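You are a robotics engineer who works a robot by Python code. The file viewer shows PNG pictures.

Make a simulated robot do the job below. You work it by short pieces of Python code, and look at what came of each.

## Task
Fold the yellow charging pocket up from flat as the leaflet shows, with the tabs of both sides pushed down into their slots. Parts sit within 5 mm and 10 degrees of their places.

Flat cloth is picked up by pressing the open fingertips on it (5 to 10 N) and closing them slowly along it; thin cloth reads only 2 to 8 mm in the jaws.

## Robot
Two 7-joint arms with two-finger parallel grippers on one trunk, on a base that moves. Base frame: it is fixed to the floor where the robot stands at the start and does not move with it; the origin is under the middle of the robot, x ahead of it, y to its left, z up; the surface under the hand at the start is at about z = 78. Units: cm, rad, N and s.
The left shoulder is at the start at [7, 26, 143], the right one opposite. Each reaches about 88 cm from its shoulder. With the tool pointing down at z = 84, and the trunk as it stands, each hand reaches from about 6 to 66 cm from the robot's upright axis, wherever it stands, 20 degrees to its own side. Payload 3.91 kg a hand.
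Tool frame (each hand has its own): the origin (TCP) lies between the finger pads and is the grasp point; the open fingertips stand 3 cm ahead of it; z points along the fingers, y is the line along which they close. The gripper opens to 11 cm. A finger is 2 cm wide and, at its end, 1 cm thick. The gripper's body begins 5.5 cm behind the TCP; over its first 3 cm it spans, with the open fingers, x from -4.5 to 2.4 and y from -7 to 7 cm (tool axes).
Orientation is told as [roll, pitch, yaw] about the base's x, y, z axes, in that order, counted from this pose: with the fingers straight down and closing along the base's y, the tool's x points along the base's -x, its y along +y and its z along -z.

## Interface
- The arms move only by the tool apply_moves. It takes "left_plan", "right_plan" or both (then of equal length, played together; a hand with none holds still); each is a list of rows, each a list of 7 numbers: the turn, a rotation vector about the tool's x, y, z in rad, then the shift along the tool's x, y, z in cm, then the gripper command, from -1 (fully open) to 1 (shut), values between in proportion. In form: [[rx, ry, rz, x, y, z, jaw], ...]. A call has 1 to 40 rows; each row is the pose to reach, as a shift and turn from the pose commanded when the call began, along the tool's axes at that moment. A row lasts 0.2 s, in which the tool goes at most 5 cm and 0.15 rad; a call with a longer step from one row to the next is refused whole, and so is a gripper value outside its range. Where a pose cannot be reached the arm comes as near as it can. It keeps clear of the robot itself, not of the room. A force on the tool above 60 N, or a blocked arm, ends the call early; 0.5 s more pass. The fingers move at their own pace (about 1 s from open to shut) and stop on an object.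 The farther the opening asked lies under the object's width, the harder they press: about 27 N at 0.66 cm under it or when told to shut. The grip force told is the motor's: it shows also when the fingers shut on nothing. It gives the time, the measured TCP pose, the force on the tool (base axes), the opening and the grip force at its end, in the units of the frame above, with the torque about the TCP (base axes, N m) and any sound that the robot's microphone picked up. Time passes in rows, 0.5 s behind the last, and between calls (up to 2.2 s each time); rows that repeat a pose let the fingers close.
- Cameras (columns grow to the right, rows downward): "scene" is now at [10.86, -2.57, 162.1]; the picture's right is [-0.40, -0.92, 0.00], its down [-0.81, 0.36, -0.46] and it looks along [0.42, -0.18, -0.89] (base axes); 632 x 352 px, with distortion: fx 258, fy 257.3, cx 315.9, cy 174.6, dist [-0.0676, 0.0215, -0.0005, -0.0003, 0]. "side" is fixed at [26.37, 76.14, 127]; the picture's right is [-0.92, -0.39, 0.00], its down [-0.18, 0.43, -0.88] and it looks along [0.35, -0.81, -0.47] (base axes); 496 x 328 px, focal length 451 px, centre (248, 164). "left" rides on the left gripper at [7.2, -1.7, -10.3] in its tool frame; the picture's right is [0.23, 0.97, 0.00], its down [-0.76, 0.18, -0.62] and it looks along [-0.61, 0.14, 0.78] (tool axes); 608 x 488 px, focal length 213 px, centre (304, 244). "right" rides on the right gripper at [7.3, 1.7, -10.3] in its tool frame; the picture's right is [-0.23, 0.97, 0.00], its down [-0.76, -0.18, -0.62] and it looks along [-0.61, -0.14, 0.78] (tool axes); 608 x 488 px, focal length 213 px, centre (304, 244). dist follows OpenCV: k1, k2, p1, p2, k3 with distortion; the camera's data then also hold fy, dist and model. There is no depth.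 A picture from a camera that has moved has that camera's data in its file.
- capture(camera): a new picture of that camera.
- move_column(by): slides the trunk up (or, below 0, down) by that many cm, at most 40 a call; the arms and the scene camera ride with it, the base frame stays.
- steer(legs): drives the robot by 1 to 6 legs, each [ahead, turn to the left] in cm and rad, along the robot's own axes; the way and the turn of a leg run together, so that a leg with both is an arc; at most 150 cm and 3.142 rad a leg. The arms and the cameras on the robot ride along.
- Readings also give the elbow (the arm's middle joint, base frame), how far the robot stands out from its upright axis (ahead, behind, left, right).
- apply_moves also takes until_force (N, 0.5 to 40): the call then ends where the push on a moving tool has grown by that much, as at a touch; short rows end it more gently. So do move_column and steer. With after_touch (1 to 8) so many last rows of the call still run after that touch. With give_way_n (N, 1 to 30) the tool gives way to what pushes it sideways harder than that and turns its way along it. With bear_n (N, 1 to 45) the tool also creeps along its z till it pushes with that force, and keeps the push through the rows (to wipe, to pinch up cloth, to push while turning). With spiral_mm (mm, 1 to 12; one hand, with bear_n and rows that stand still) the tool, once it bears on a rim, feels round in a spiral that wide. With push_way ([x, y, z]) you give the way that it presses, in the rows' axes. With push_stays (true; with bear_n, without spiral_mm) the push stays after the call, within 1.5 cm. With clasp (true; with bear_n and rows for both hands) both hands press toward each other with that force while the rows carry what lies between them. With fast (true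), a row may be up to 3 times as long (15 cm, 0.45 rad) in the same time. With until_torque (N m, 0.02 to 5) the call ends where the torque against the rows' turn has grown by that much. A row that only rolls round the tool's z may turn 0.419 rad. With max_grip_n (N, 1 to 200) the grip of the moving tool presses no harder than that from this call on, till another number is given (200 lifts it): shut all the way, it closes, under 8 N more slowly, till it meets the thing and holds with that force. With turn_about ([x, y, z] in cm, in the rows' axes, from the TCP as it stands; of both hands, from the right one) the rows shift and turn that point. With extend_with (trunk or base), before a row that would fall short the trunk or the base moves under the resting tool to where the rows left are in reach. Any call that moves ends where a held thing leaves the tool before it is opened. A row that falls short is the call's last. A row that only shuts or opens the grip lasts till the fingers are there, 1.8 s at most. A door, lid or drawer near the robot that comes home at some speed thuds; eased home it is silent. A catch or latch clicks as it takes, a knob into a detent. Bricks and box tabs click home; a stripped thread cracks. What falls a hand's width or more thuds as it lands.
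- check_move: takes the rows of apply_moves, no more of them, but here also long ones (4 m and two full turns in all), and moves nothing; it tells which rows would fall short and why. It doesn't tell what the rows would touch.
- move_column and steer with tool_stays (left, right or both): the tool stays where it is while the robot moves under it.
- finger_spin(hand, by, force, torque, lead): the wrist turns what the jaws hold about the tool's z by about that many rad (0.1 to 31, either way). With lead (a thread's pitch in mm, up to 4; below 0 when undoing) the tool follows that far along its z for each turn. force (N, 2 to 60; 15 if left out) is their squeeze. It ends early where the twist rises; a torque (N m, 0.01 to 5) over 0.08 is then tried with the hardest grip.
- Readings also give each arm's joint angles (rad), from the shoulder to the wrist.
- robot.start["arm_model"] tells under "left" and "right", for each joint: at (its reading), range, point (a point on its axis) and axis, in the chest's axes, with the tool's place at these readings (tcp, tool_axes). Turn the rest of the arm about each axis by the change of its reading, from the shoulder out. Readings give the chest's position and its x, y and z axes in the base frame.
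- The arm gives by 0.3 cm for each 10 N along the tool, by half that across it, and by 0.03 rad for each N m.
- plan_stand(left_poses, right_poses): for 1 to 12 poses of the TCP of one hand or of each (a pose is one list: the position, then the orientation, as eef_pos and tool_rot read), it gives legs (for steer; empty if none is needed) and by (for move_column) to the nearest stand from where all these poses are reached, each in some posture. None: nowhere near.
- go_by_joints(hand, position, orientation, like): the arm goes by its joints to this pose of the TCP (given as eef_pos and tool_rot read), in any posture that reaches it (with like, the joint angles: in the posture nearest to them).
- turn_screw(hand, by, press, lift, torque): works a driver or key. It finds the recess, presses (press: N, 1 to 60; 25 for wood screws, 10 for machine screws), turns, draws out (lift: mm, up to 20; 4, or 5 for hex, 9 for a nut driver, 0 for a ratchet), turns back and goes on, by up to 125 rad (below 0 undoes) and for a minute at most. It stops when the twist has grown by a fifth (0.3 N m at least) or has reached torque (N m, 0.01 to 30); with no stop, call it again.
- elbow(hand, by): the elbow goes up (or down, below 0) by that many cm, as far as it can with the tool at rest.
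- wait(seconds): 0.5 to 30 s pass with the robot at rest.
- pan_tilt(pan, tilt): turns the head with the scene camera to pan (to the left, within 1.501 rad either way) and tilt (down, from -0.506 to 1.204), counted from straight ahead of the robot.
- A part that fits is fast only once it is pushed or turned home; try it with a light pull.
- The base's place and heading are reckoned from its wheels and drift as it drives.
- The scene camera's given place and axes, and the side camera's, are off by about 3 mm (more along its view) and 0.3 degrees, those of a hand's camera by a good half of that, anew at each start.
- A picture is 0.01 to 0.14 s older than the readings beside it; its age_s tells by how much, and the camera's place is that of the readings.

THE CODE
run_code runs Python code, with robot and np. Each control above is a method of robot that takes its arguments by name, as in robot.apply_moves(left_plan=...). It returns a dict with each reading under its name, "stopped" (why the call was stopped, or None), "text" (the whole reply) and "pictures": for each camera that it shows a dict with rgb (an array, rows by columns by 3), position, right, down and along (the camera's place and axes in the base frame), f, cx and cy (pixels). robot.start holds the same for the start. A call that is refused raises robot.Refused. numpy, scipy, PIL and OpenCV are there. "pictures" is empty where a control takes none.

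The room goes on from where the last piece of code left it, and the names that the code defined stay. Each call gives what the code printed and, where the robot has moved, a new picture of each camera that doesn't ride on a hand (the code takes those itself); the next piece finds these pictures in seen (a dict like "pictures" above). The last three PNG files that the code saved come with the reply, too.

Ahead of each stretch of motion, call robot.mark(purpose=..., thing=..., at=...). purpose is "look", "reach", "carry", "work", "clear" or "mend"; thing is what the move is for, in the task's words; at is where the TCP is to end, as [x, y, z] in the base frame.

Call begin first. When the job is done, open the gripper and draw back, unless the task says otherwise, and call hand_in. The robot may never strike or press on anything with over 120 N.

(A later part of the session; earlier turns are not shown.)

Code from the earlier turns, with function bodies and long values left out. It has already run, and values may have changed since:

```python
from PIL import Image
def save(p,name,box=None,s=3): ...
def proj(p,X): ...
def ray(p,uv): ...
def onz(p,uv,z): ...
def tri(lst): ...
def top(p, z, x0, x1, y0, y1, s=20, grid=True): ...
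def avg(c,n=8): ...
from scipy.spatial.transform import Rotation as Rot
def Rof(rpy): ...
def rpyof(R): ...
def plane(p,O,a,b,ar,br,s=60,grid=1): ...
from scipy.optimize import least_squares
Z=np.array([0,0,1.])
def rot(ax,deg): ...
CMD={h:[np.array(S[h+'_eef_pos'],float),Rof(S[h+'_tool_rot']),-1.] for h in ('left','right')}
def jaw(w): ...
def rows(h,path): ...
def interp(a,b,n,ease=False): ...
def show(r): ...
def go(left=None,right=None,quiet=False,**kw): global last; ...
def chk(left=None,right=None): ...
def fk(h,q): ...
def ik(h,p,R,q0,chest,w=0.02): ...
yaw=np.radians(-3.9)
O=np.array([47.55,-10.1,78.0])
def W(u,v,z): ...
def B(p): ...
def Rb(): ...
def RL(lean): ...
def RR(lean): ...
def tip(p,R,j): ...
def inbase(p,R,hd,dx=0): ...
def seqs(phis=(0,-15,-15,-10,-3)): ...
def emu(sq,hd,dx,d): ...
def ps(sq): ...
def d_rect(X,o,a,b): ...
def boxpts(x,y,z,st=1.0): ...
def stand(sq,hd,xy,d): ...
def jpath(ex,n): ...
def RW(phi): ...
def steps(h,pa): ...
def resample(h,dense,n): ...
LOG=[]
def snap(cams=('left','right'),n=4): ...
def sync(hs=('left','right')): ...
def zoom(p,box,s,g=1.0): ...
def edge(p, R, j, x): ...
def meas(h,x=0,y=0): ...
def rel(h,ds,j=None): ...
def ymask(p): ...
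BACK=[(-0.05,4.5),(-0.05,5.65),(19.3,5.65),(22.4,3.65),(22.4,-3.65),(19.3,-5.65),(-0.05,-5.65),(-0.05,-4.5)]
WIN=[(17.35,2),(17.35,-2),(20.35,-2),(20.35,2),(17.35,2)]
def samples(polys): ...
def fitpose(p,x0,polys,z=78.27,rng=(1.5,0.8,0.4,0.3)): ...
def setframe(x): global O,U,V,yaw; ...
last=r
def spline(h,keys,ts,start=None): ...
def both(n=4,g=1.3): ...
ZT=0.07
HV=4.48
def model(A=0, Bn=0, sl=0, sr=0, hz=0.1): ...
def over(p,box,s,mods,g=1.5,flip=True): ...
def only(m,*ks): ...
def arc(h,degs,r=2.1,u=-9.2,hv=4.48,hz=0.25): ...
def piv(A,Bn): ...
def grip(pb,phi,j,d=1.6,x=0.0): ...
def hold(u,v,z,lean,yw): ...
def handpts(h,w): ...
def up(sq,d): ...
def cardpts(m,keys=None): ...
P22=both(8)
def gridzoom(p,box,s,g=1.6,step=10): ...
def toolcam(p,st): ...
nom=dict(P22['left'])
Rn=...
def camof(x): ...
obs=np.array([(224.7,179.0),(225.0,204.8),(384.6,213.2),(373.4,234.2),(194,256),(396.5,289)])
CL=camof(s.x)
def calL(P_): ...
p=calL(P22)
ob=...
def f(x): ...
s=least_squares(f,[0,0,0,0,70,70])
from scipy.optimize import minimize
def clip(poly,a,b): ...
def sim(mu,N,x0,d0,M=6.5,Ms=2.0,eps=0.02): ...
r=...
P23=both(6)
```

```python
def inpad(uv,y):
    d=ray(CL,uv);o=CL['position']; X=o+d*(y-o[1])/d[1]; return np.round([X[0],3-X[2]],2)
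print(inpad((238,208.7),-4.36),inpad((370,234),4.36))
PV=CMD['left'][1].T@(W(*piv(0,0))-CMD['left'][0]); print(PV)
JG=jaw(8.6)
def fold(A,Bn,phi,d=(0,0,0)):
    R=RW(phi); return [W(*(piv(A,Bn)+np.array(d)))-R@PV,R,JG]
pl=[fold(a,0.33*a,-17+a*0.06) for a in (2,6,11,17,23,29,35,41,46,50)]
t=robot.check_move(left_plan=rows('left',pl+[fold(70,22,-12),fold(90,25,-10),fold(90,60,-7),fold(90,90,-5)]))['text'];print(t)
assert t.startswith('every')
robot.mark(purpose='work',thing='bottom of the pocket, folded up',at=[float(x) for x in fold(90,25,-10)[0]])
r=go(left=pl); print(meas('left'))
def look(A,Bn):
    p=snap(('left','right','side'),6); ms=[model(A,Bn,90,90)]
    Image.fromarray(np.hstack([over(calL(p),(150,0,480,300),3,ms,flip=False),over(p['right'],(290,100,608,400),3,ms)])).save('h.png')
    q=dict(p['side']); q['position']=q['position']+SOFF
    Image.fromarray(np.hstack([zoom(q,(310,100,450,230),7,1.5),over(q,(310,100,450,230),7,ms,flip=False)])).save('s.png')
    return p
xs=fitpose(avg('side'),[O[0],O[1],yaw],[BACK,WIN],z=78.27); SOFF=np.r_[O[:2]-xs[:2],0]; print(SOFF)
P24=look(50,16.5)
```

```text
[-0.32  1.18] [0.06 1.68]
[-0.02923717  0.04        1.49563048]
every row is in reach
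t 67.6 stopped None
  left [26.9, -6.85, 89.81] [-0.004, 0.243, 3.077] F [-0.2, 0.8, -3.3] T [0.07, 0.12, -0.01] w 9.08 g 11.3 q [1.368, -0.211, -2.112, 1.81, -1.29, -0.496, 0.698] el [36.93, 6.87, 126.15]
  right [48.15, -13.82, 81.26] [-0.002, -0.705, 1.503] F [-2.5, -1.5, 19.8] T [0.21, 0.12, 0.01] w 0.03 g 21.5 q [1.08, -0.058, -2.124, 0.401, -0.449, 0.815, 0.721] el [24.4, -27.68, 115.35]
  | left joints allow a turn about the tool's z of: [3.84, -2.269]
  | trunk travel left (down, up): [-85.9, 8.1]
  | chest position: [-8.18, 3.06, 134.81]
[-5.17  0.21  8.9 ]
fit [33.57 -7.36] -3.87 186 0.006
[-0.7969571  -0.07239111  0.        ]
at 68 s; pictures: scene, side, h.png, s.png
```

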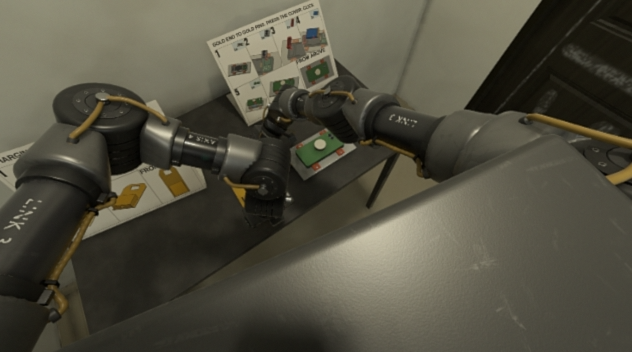

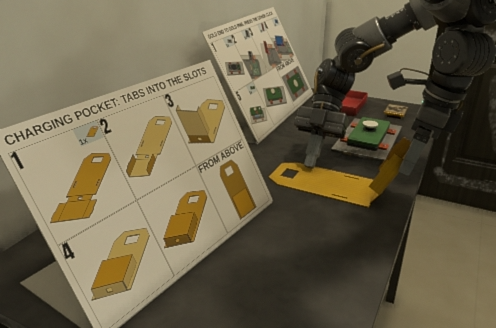

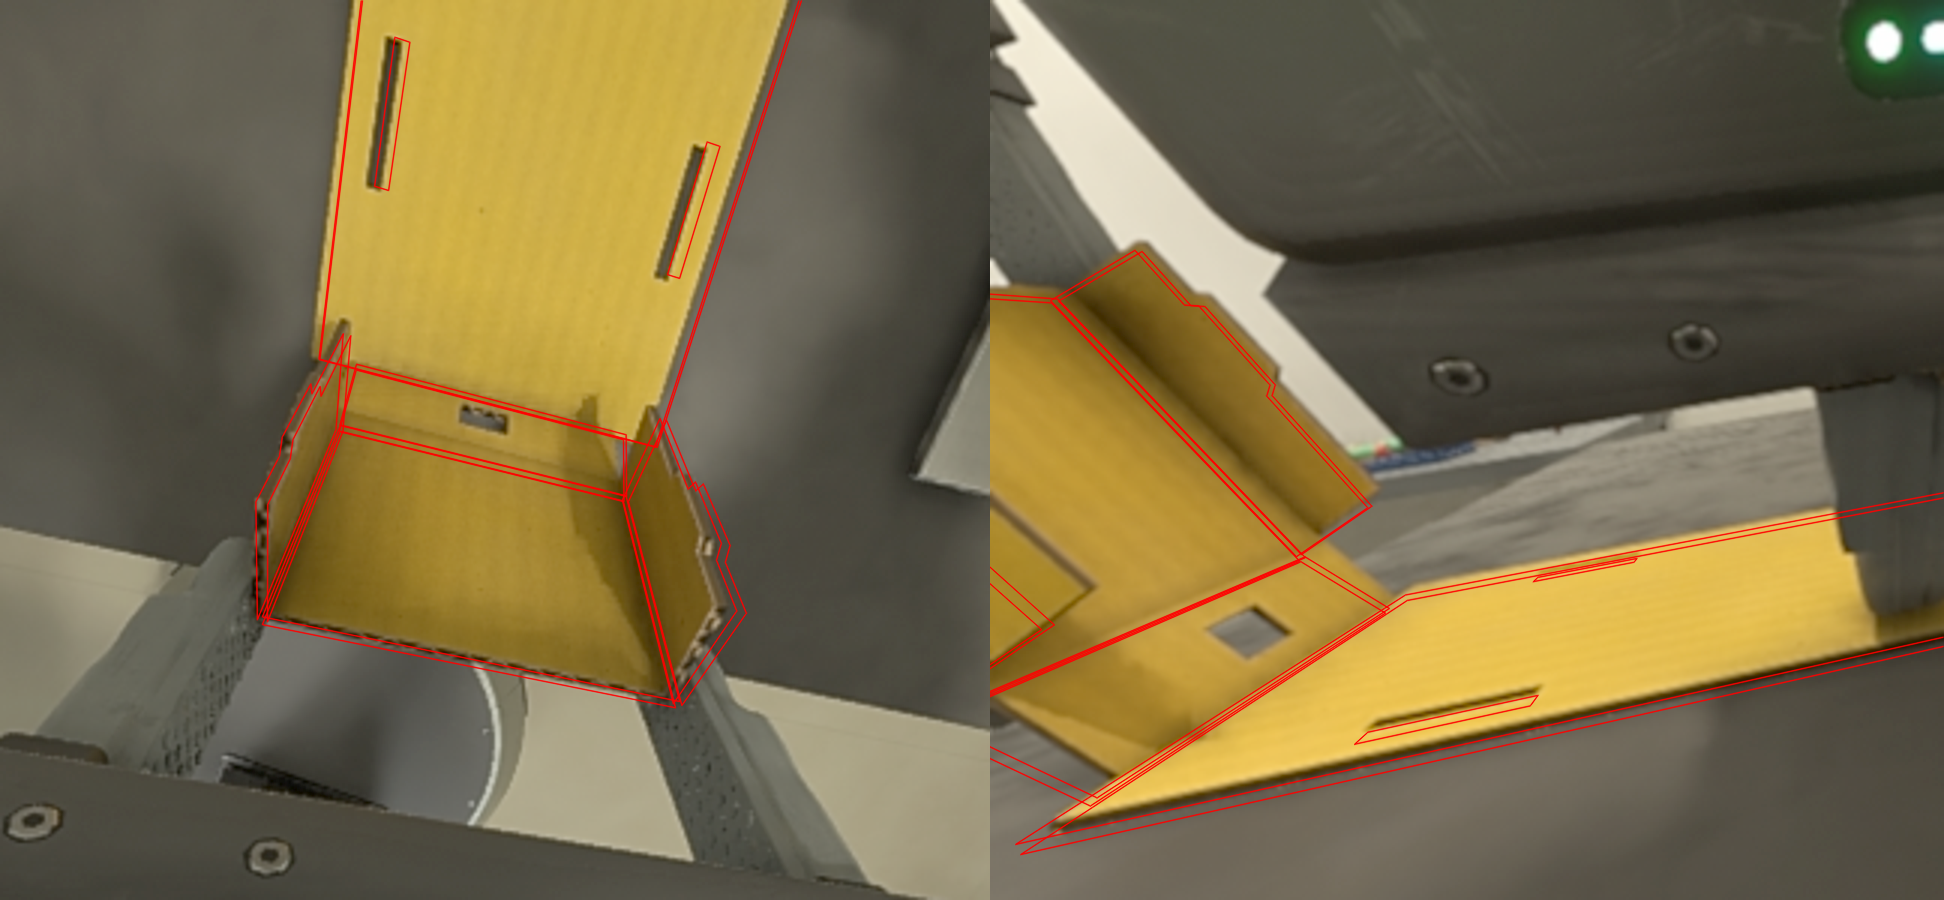

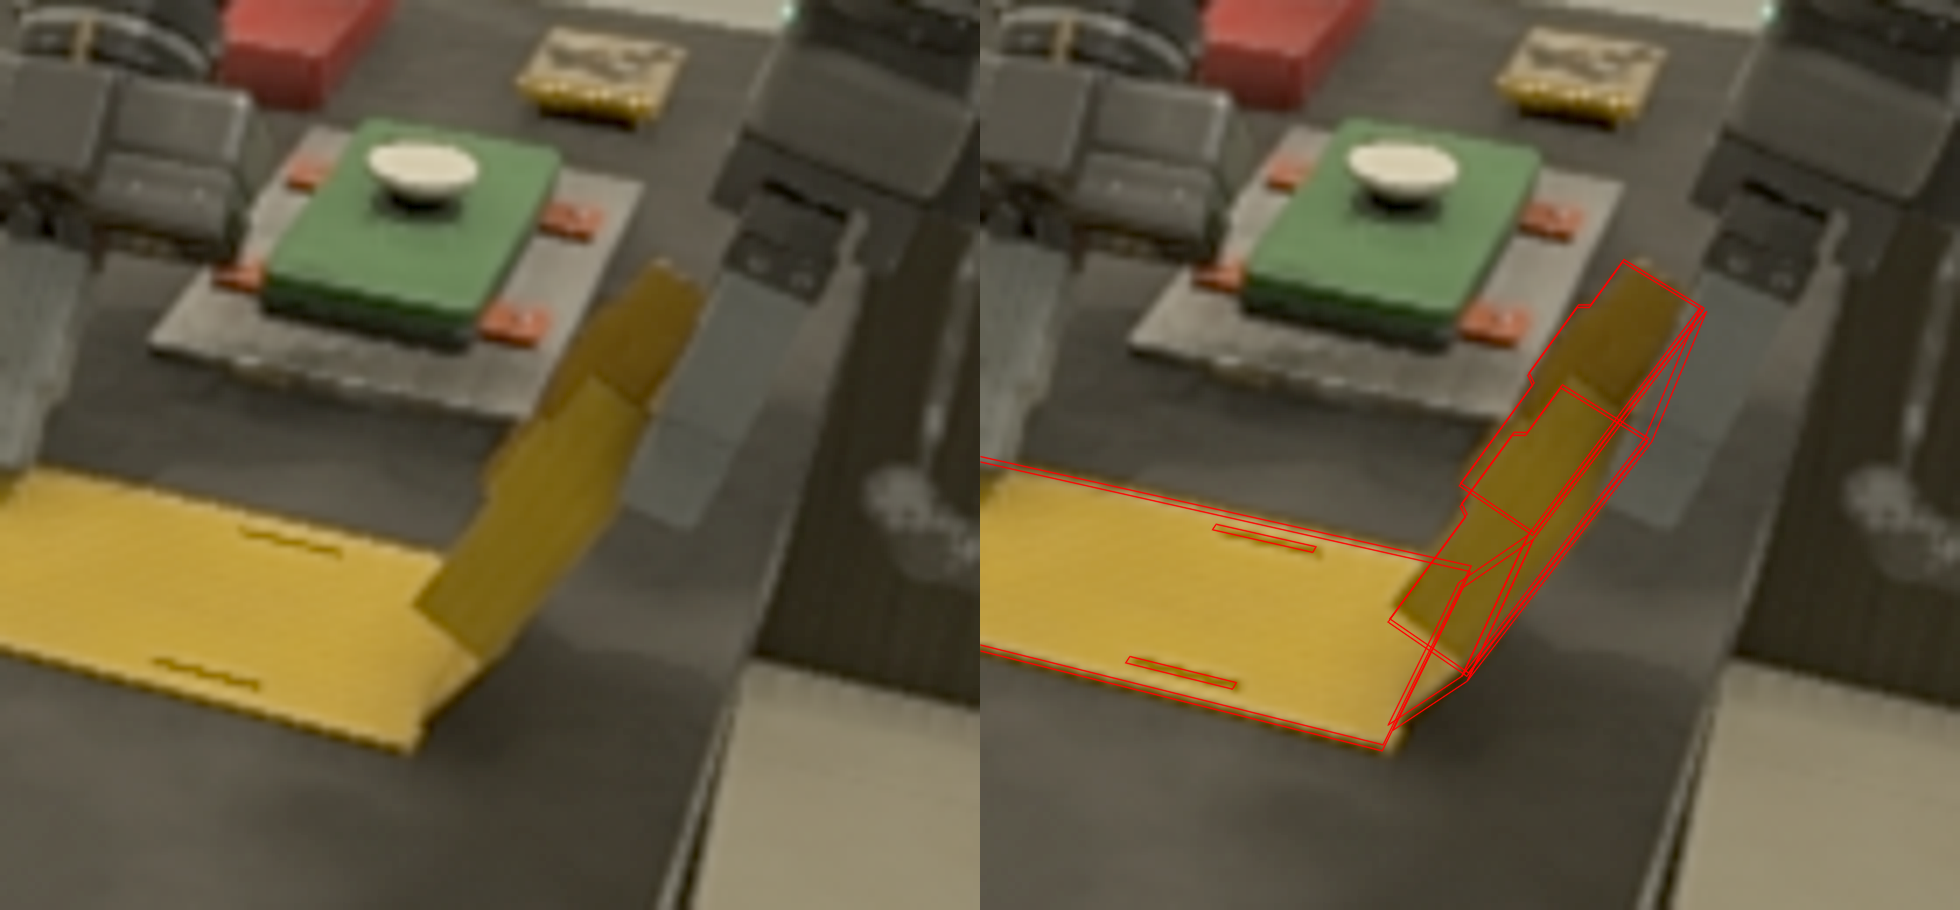

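```python
print(inpad((238.3,206),-4.36),inpad((374.3,232.5),4.36))
pl=[fold(a,b,ph,(0,0,-0.1)) for a,b,ph in ((54,17.5,-13.7),(60,19,-13.2),(66,20.5,-12.7),(72,22,-12),(78,23.5,-11.3),(84,25,-10.7),(88,28,-10.2),(90,33,-9.6),(90,38,-9.2))]
r=go(left=pl); print(meas('left'))
P25=look(90,38)
```

```text
[-0.15  1.12] [0.48 2.09]
t 69.7 stopped None
  left [38.24, -7.41, 89.3] [-0.005, 0.162, 3.079] F [-2.8, 1.8, -2.9] T [0.24, 0.1, 0.1] w 9.08 g 10.7 q [1.412, -0.061, -2.082, 1.503, -1.101, -0.279, 0.209] el [39.8, 12.3, 127.46]
  right [48.25, -13.7, 81.13] [-0.003, -0.704, 1.504] F [-2.0, -0.5, 18.0] T [0.19, 0.05, 0.0] w 0.03 g 20.8 q [1.08, -0.056, -2.122, 0.403, -0.449, 0.813, 0.721] el [24.4, -27.68, 115.35]
  | left joints allow a turn about the tool's z of: [3.491, -2.967]
  | trunk travel left (down, up): [-85.9, 8.1]
  | chest position: [-8.14, 3.08, 134.85]
[5.94 0.4  8.34]
at 70 s; pictures: scene, side, h.png, s.png
```

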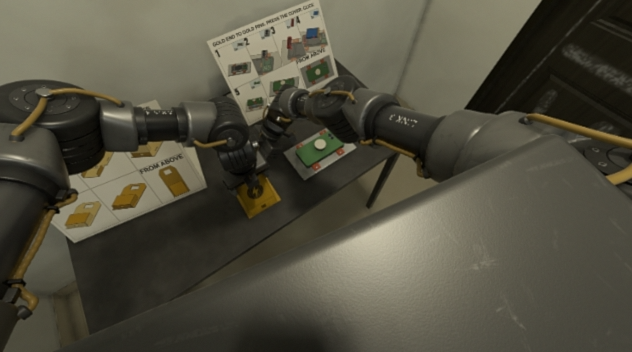

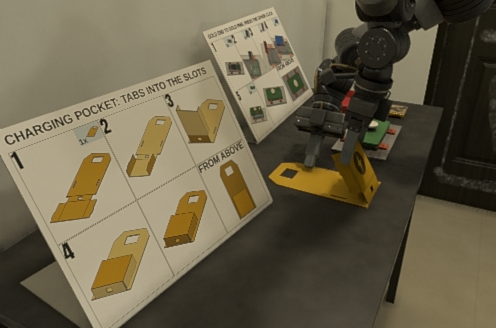

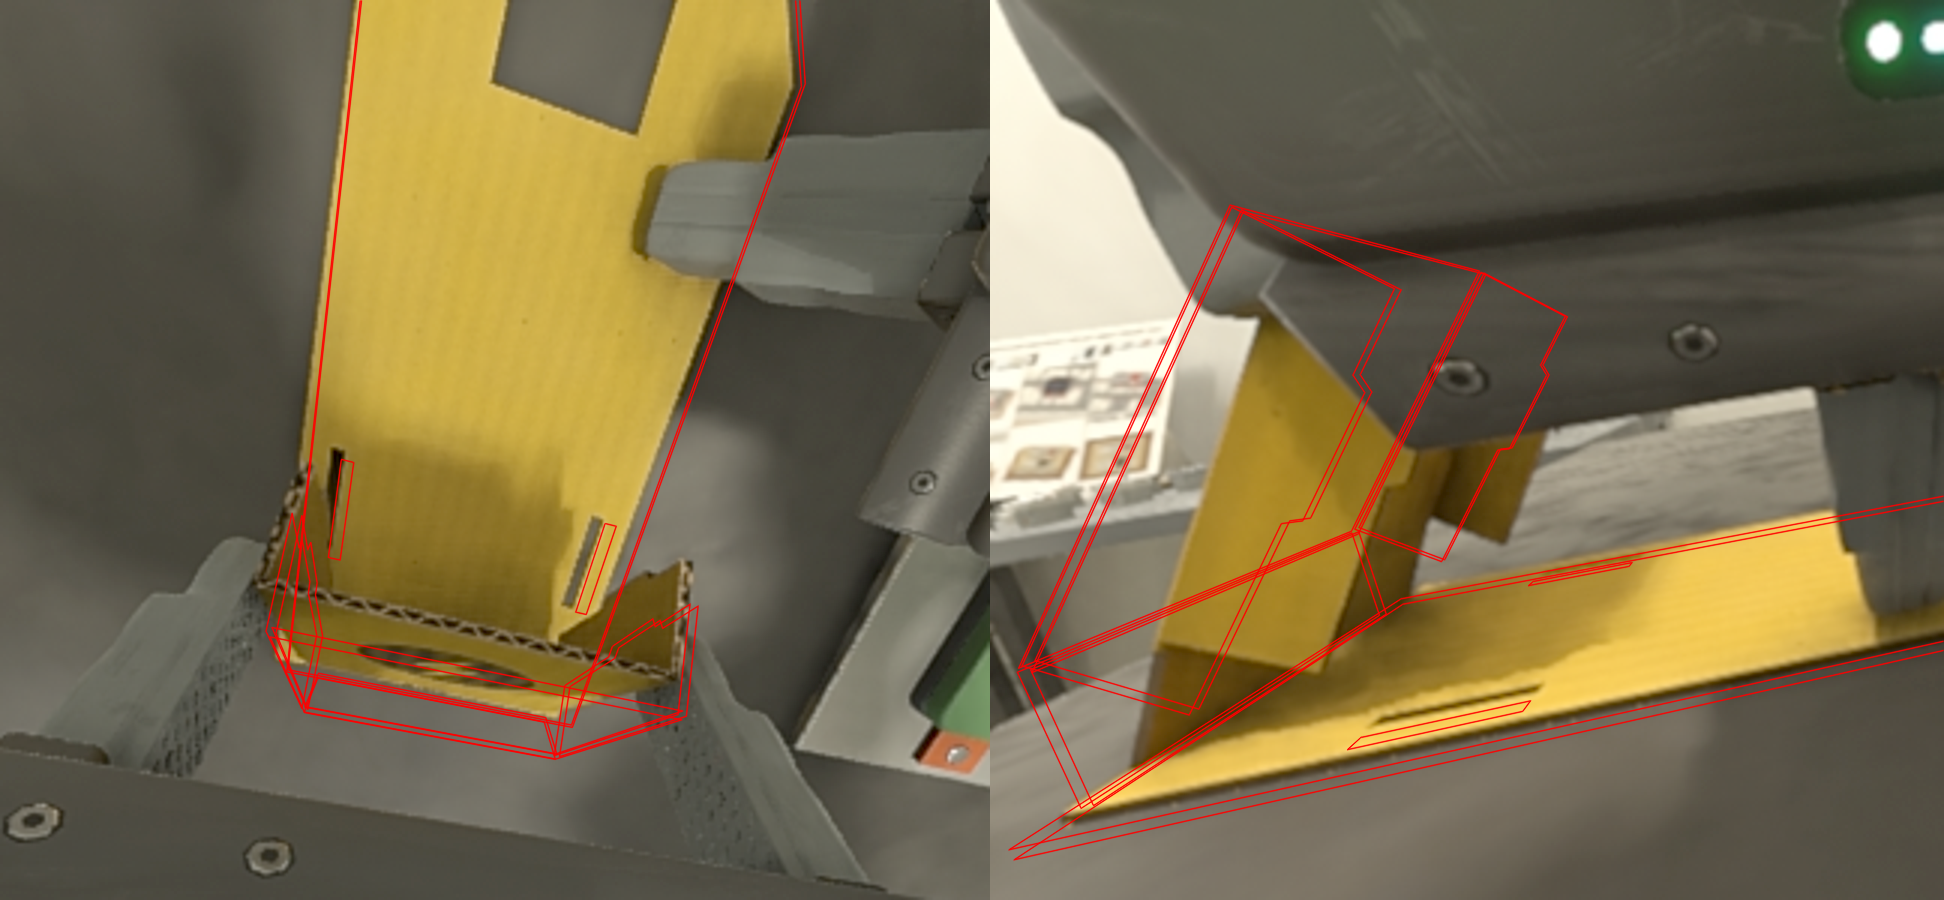

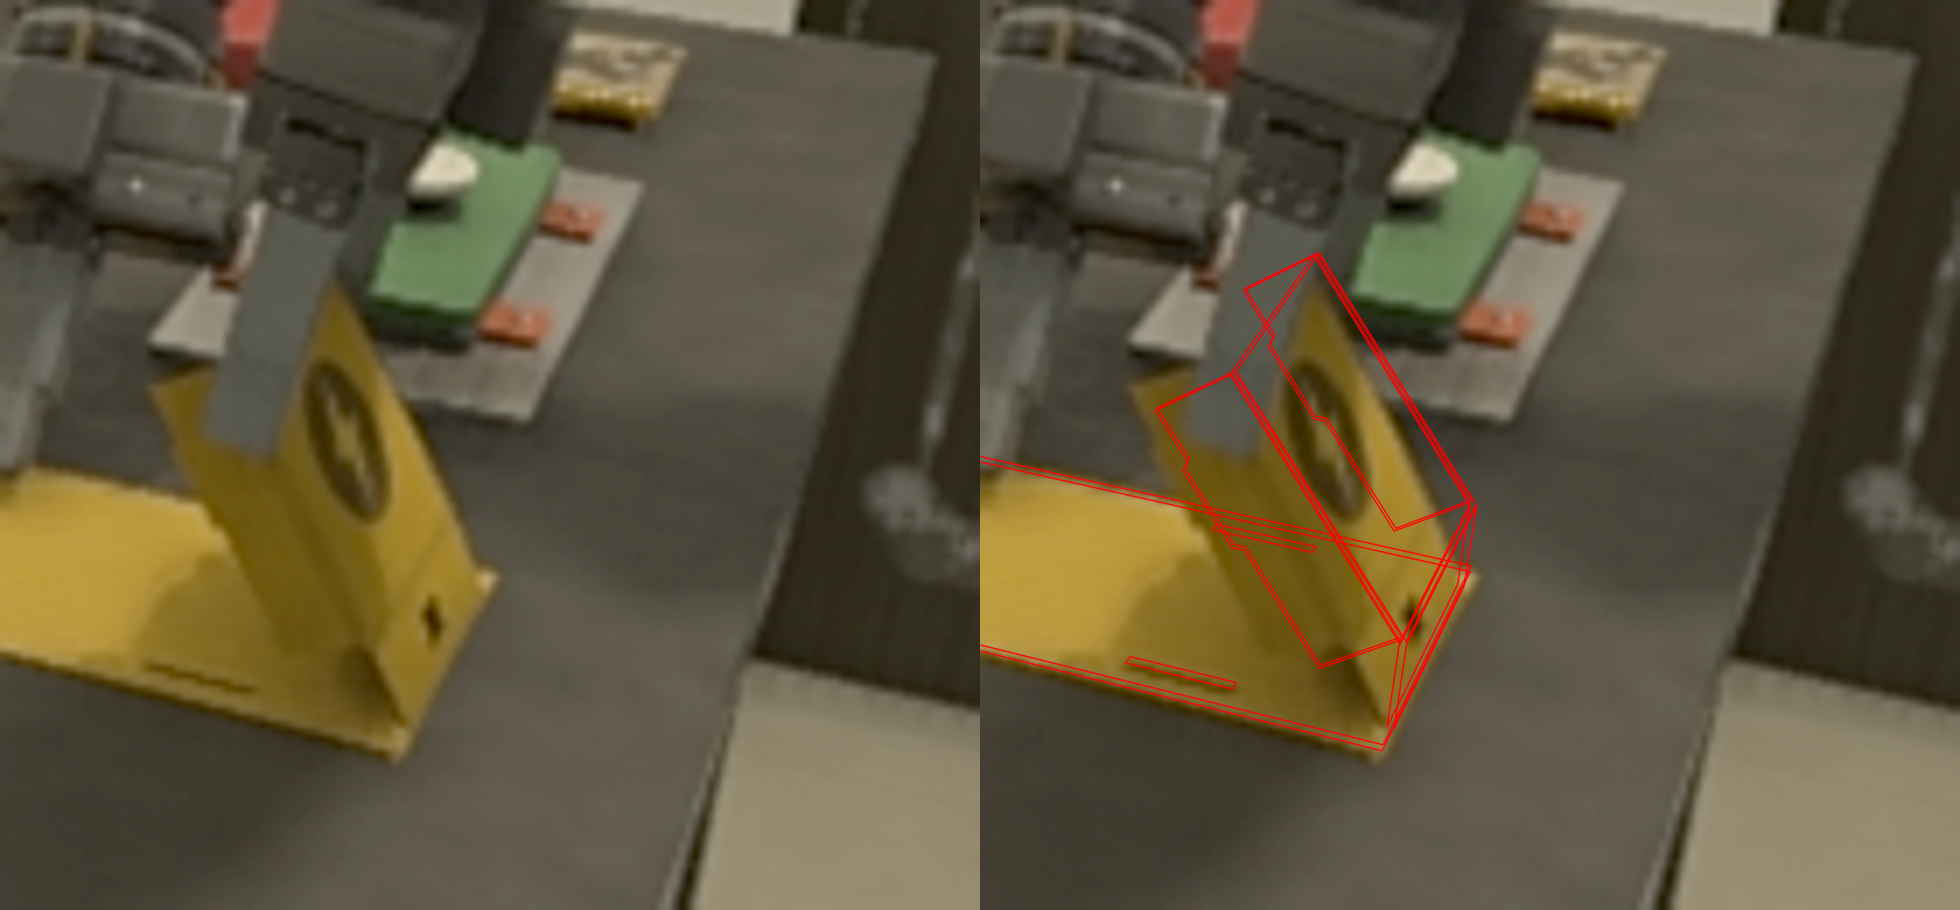

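```python
Image.fromarray(gridzoom(P25['right'],(390,110,608,260),8,1.5)).save('r.png')
Image.fromarray(gridzoom(P25['left'],(215,135,405,255),9,1.5)).save('l.png')
Image.fromarray(gridzoom(P25['right'],(200,180,400,250),8,1.5)).save('r2.png')
for P_ in (P23,P24,P25):
    fitpose(P_['right'],[O[0],O[1],yaw],[BACK,WIN],z=78.2)
for P_ in (P24,P25):
    fitpose(P_['side'],[O[0]+.8,O[1],yaw],[BACK,WIN],z=78.27)
    fitpose(calL(P_),[O[0],O[1],yaw],[BACK,WIN],z=78.0)
```

```text
fit [32.65 -7.09] -3.98 172 0.008
fit [32.78 -6.85] -4.65 119 0.007
fit [33.21 -6.56] -5.05 118 0.012
fit [33.57 -7.36] -3.89 185 0.006
fit [33.99 -7.18] -3.95 56 0.029
fit [33.69 -6.87] -5.22 145 0.007
fit [32.92 -6.78] -5.24 122 0.035
at 70 s; pictures: r.png, l.png, r2.png
```

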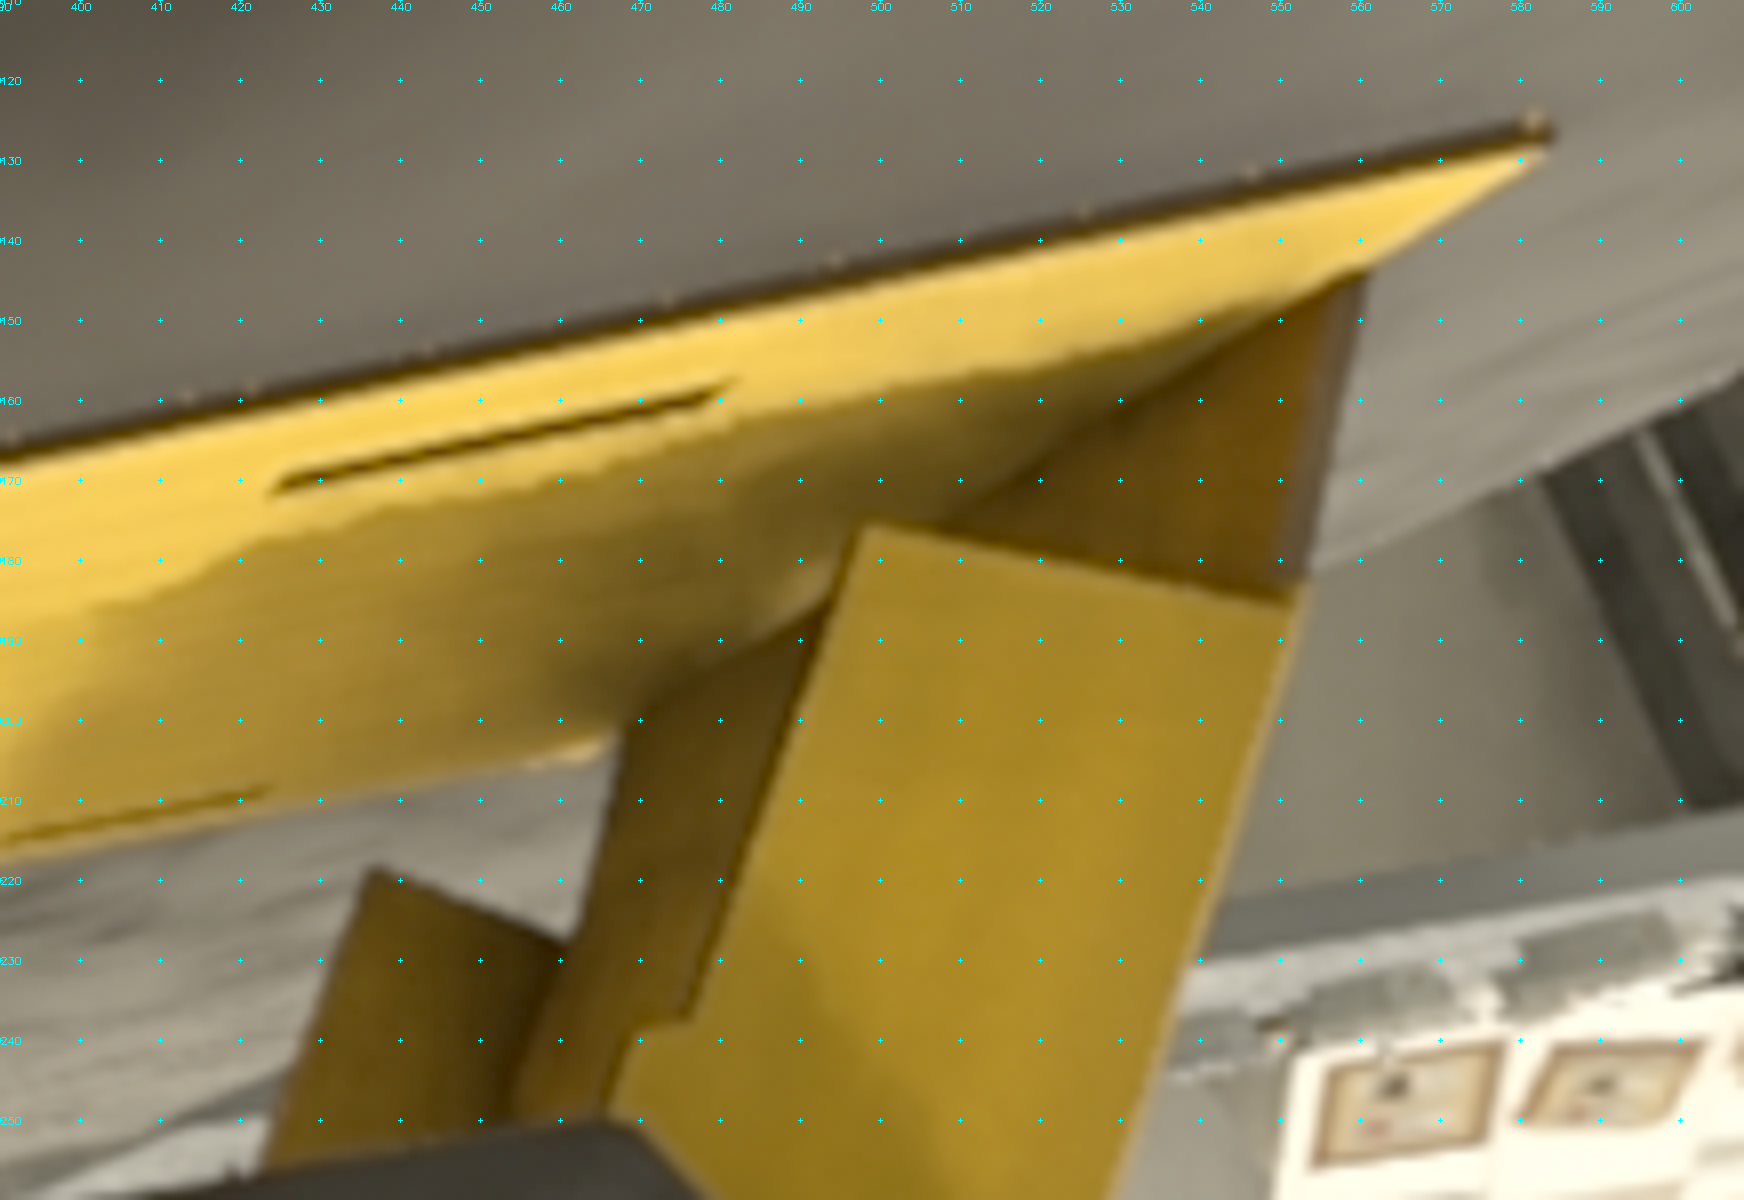

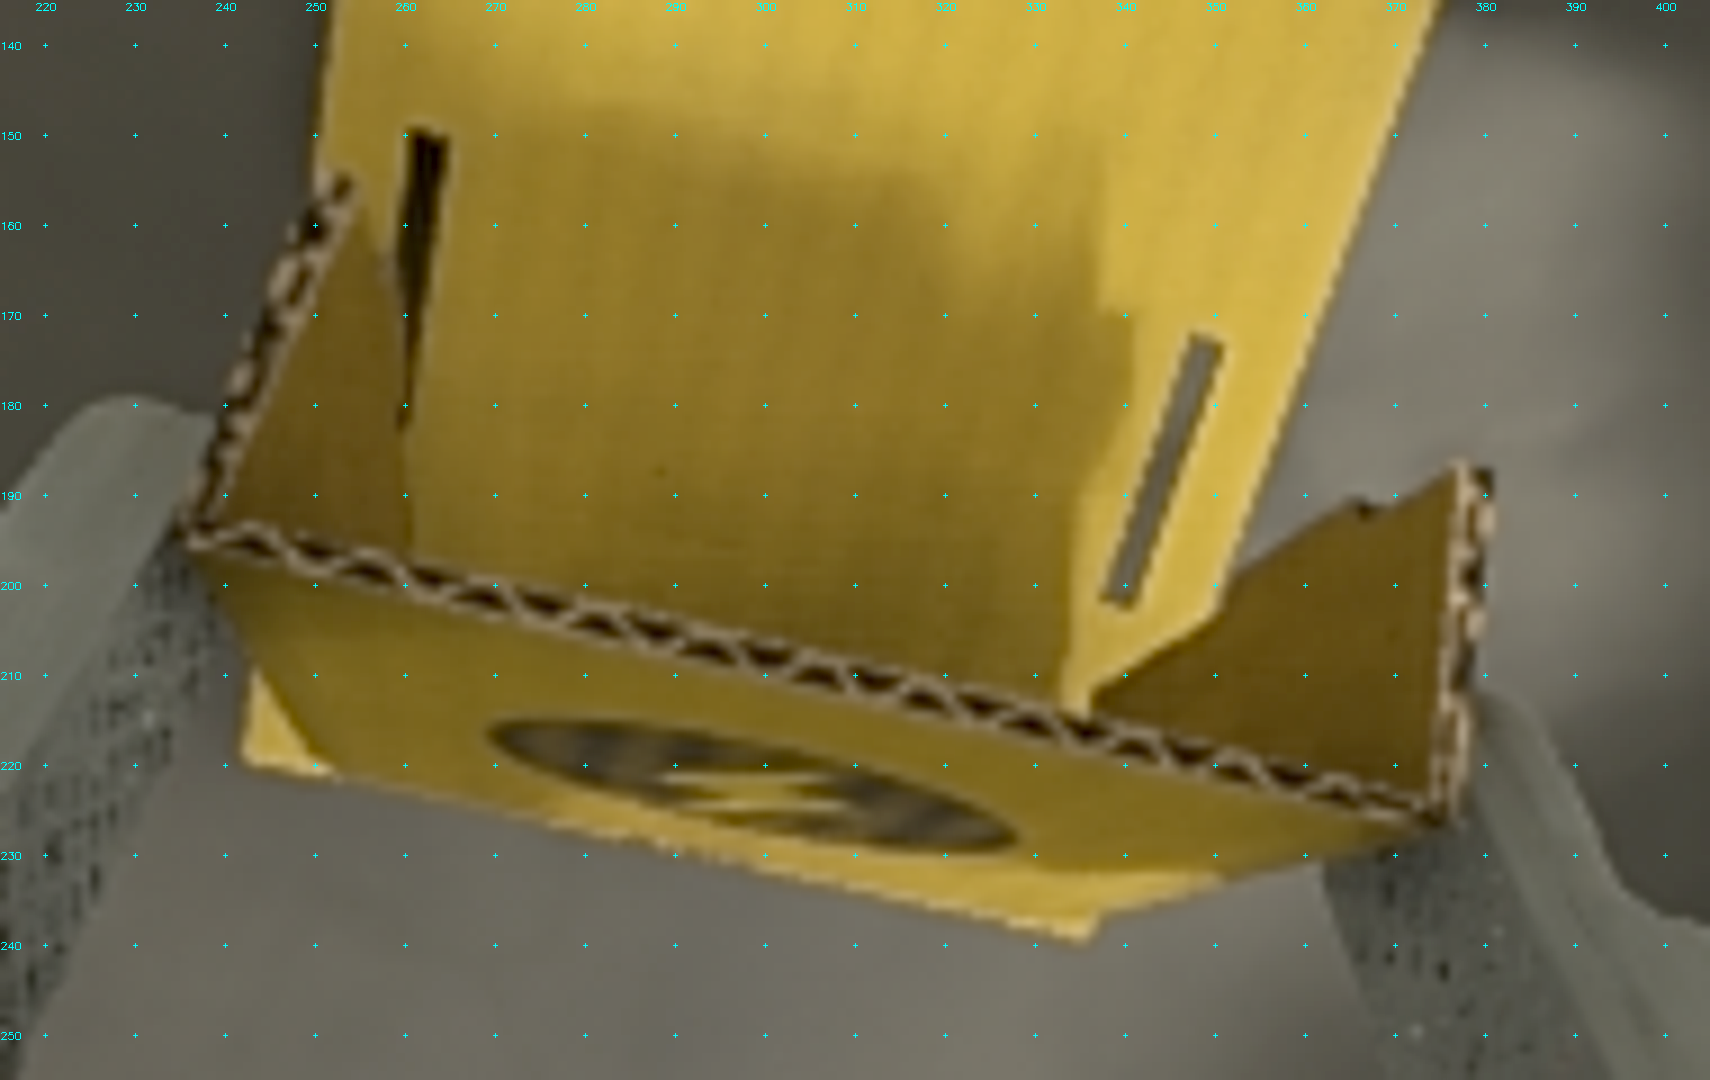

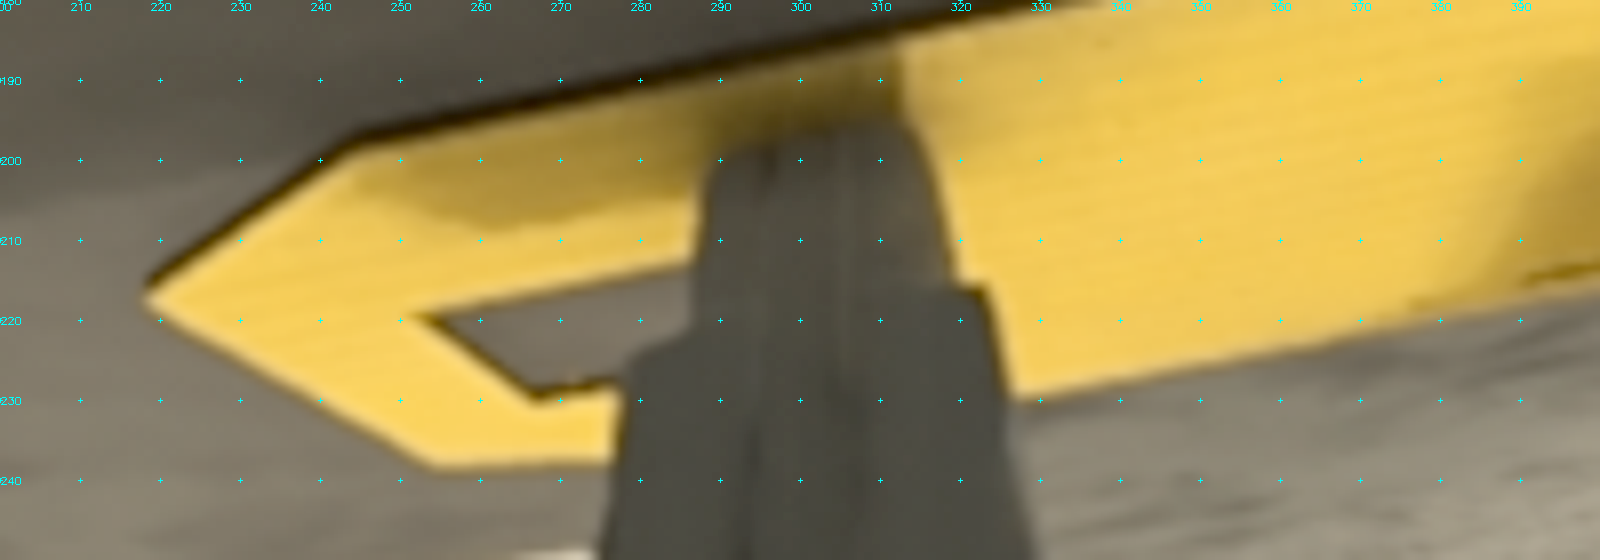

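```python
def pt(part,u,v,z,A,Bn,sl=90,sr=90,hz=0.1,lb=2.8,ua=0.0):
    p=np.array([u,v,z],float)
    def hinge(p,o,ax,deg): return o+rot(ax,deg)@(p-o)
    if part=='L': p=hinge(p,np.array([0,HV,hz]),[1,0,0],sl)
    if part=='R': p=hinge(p,np.array([0,-HV,hz]),[1,0,0],-sr)
    if part in 'LRF': p=hinge(p,np.array([-lb,0,hz]),[0,1,0],Bn)
    if part in 'LRFB': p=hinge(p,np.array([ua,0,hz]),[0,1,0],A)
    return p+[0,0,ZT]
def pert(p,x):
    q=dict(p);R=Rot.from_rotvec(x[3:6]).as_matrix();q['position']=p['position']+x[:3]
    for k in ('right','down','along'): q[k]=R@p[k]
    return q
KR=[('K',-.05,-5.65,.2,(585,128.5)),('K',19.3,-5.65,.2,(244,198.5)),('K',22.4,-3.65,.2,(217.5,217.3)),('K',22.4,3.65,.2,(254.5,238.3)),('K',20.35,-2,.2,(251,219.3)),('K',20.35,2,.2,(267,230.3)),('K',4.55,-4.68,.2,(483,157)),('K',7.75,-4.28,.2,(423,172)),('K',4.55,4.28,.2,(424.5,208.3)),('K',-.05,5.65,.2,(463.5,205))]
oR=KR+[('R',-2.95,-HV,0,(552.5,186)),('R',-3.05,-7.07,0,(497.7,175.3)),('R',-7.2,-7.07,0,(476.7,237.7)),('R',-7.4,-7.35,0,(469.3,239.3)),('L',-3.05,7.07,.2,(437,218.3)),('B',0,-4.5,0,(561.2,143.7))]
oL=[('F',-11.92,HV,0,(236,196)),('F',-11.92,-HV,0,(376.5,227.2)),('L',-11.92,7.07,.2,(254.5,154.5)),('R',-11.92,-7.07,.2,(377,186)),('R',-11.92,-7.07,0,(381,187)),('K',7.75,4.68,.2,(260.3,149)),('K',7.75,4.28,.2,(265,150)),('K',7.75,-4.28,.2,(347.3,171.8)),('K',7.75,-4.68,.2,(351,173)),('K',4.55,-4.28,.2,(337.2,201.5)),('K',4.55,-4.68,.2,(340.8,202.7)),('K',-.05,5.65,.2,(241.7,219.7)),('K',-.05,-5.65,.2,(335.8,239.8)),('K',17.35,2,.2,(314,27.7)),('K',17.35,-2,.2,(362.3,45))]
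def bundle(P_,oR,oL,A0,B0):
    cl,cr=calL(P_),P_['right']
    def f(x):
        Rk=Rot.from_rotvec(x[3:6]).as_matrix(); c=np.array([16,-4,0.]); res=[]
        for cam,ob in ((pert(cl,x[10:16]),oL),(pert(cr,x[16:22]),oR)):
            for part,u,v,z,uv in ob:
                res.append((proj(cam,W(*(Rk@(pt(part,u,v,z,*x[6:10],x[22],x[23],x[24])-c)+c+x[:3])))-uv)/0.6)
        pr_=np.array([.08,.08,.08,.003,.003,.003])
        return np.r_[np.concatenate(res),x[2]/0.1,x[3:5]/0.01,x[10:16]/pr_,x[16:22]/pr_/2,(x[22]-.1)/.1,(x[23]-2.8)/.1,x[24]/.1,(x[8:10]-90)/5]
    x0=np.zeros(25);x0[6:10]=A0,B0,90,90;x0[22:24]=.1,2.8
    s=least_squares(f,x0,loss='soft_l1');x=s.x
    print('shift',np.round(x[:3],2),'rot',np.round(np.degrees(x[3:6]),2),'A,B,sl,sr',np.round(x[6:10],1),'hz,lb,ua',np.round(x[22:],2)); print('camL',np.round(x[10:16],3),'camR',np.round(x[16:22],3)); print(np.round(s.fun[:2*(len(oL)+len(oR))]*.6,1))
    Rk=Rot.from_rotvec(x[3:6]).as_matrix(); c=np.array([16,-4,0.]); T=lambda q:W(*(Rk@(q-c)+c+x[:3]))
    cn=T(pt('F',-11.92,0,x[22],*x[6:10],*x[22:])); Tt,Rt,_=P_['state']['left']; print('corner in tool',np.round(Rt.T@(cn-x[10:13]-Tt),2),'origin',np.round(T(np.array([0,0,ZT])),2),'yaw',np.degrees(yaw+x[5]))
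    return x,T
x25,T25=bundle(P25,oR,oL,122,5)
```

```text
shift [ 0.05  0.21 -0.12] rot [ 0.42 -0.09 -1.22] A,B,sl,sr [117.7   5.2  99.6  96.2] hz,lb,ua [0.11 2.8  0.08]
camL [ 0.005  0.021  0.246 -0.001  0.    -0.001] camR [-0.022 -0.094 -0.147 -0.003 -0.002  0.003]
[ 0.  -0.8 -0.1  0.1 -0.2  0.1  0.8  0.5 -0.4 -0.1  0.2  0.2 -0.3  0.3
  0.2  0.5  0.1  0.3  0.3  0.   0.1 -0.3 -0.2  0.   0.1 -0.   0.1 -0.5
 -0.3 -0.1 -0.  -0.7  0.7  0.2 -0.4 -0.1 -0.6 -0.2  0.4 -0.5  0.1  0.7
 -2.1  0.2  0.3 -0.2 -1.2  0.5  0.4 -0.  -0.7  0.4  0.4  0.9 -0.5  0.1
  0.4 -0.1  0.1 -0.1  0.6 -1. ]
corner in tool [0.83 0.08 1.42] origin [32.94 -6.9  77.96] yaw -5.00015160620516
at 70 s; pictures: none, as the robot has not moved
```

```python
setframe([32.94,-6.9,np.radians(-5.0)])
def piv(A,Bn):
    return pt('F',-11.92,0,0.1,A,Bn,90,90,0.1,2.8,0.08)
cur=piv(117.7,5.2); rad=cur/np.linalg.norm(cur)
PV=CMD['left'][1].T@(W(*(cur+0.12*rad))-CMD['left'][0]); print(PV, np.array(last['left_eef_pos'])-CMD['left'][0])
PV[1]=0.5*(PV[1]+0.08)
pl=[fold(a,t-a,ph) for a,t,ph in ((110,123,-9.2),(102,123.5,-9),(95,126,-8.7),(91,131,-8.2),(90,137,-7.6),(89,143,-7),(89,149,-6.4),(89,155,-5.8),(89,160,-5.3),(89,163,-5))]
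t=robot.check_move(left_plan=rows('left',pl+[fold(90,92,-5)]))['text'];print(t)
assert t.startswith('every')
robot.mark(purpose='work',thing='front of the pocket, folded over',at=[float(x) for x in fold(90,90,-5)[0]])
r=go(left=pl); print(meas('left'))
def look2():
    p=snap(('left','right','side'),6)
    Image.fromarray(gridzoom(p['right'],(370,110,608,260),8,1.5)).save('r.png')
    Image.fromarray(gridzoom(p['left'],(215,150,405,290),9,1.5)).save('l.png')
    Image.fromarray(zoom(p['side'],(280,135,400,225),10,1.5)).save('s.png')
    return p
P26=look2()
```

```text
[ 0.98188529 -0.36802591  1.21075829] [ 0.07376071  0.34144179 -0.21772363]
every row is in reach
t 72.1 stopped None
  left [40.67, -7.59, 85.29] [-0.002, 0.092, 3.057] F [-1.1, 1.7, 11.7] T [0.14, -0.01, 0.1] w 9.12 g 10.5 q [1.335, -0.063, -2.115, 1.279, -1.002, -0.173, -0.01] el [38.93, 12.22, 124.38]
  right [48.25, -13.71, 81.12] [-0.009, -0.706, 1.506] F [-1.3, -0.2, 20.8] T [0.22, 0.02, 0.02] w 0.03 g 21.5 q [1.075, -0.065, -2.131, 0.384, -0.44, 0.826, 0.726] el [24.54, -27.32, 115.47]
  | left joints allow a turn about the tool's z of: [3.142, -3.491]
  | trunk travel left (down, up): [-85.9, 8.1]
  | chest position: [-8.25, 3.12, 134.91]
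[ 8.04 -0.01  4.3 ]
at 72 s; pictures: scene, side, r.png, l.png, s.png
```

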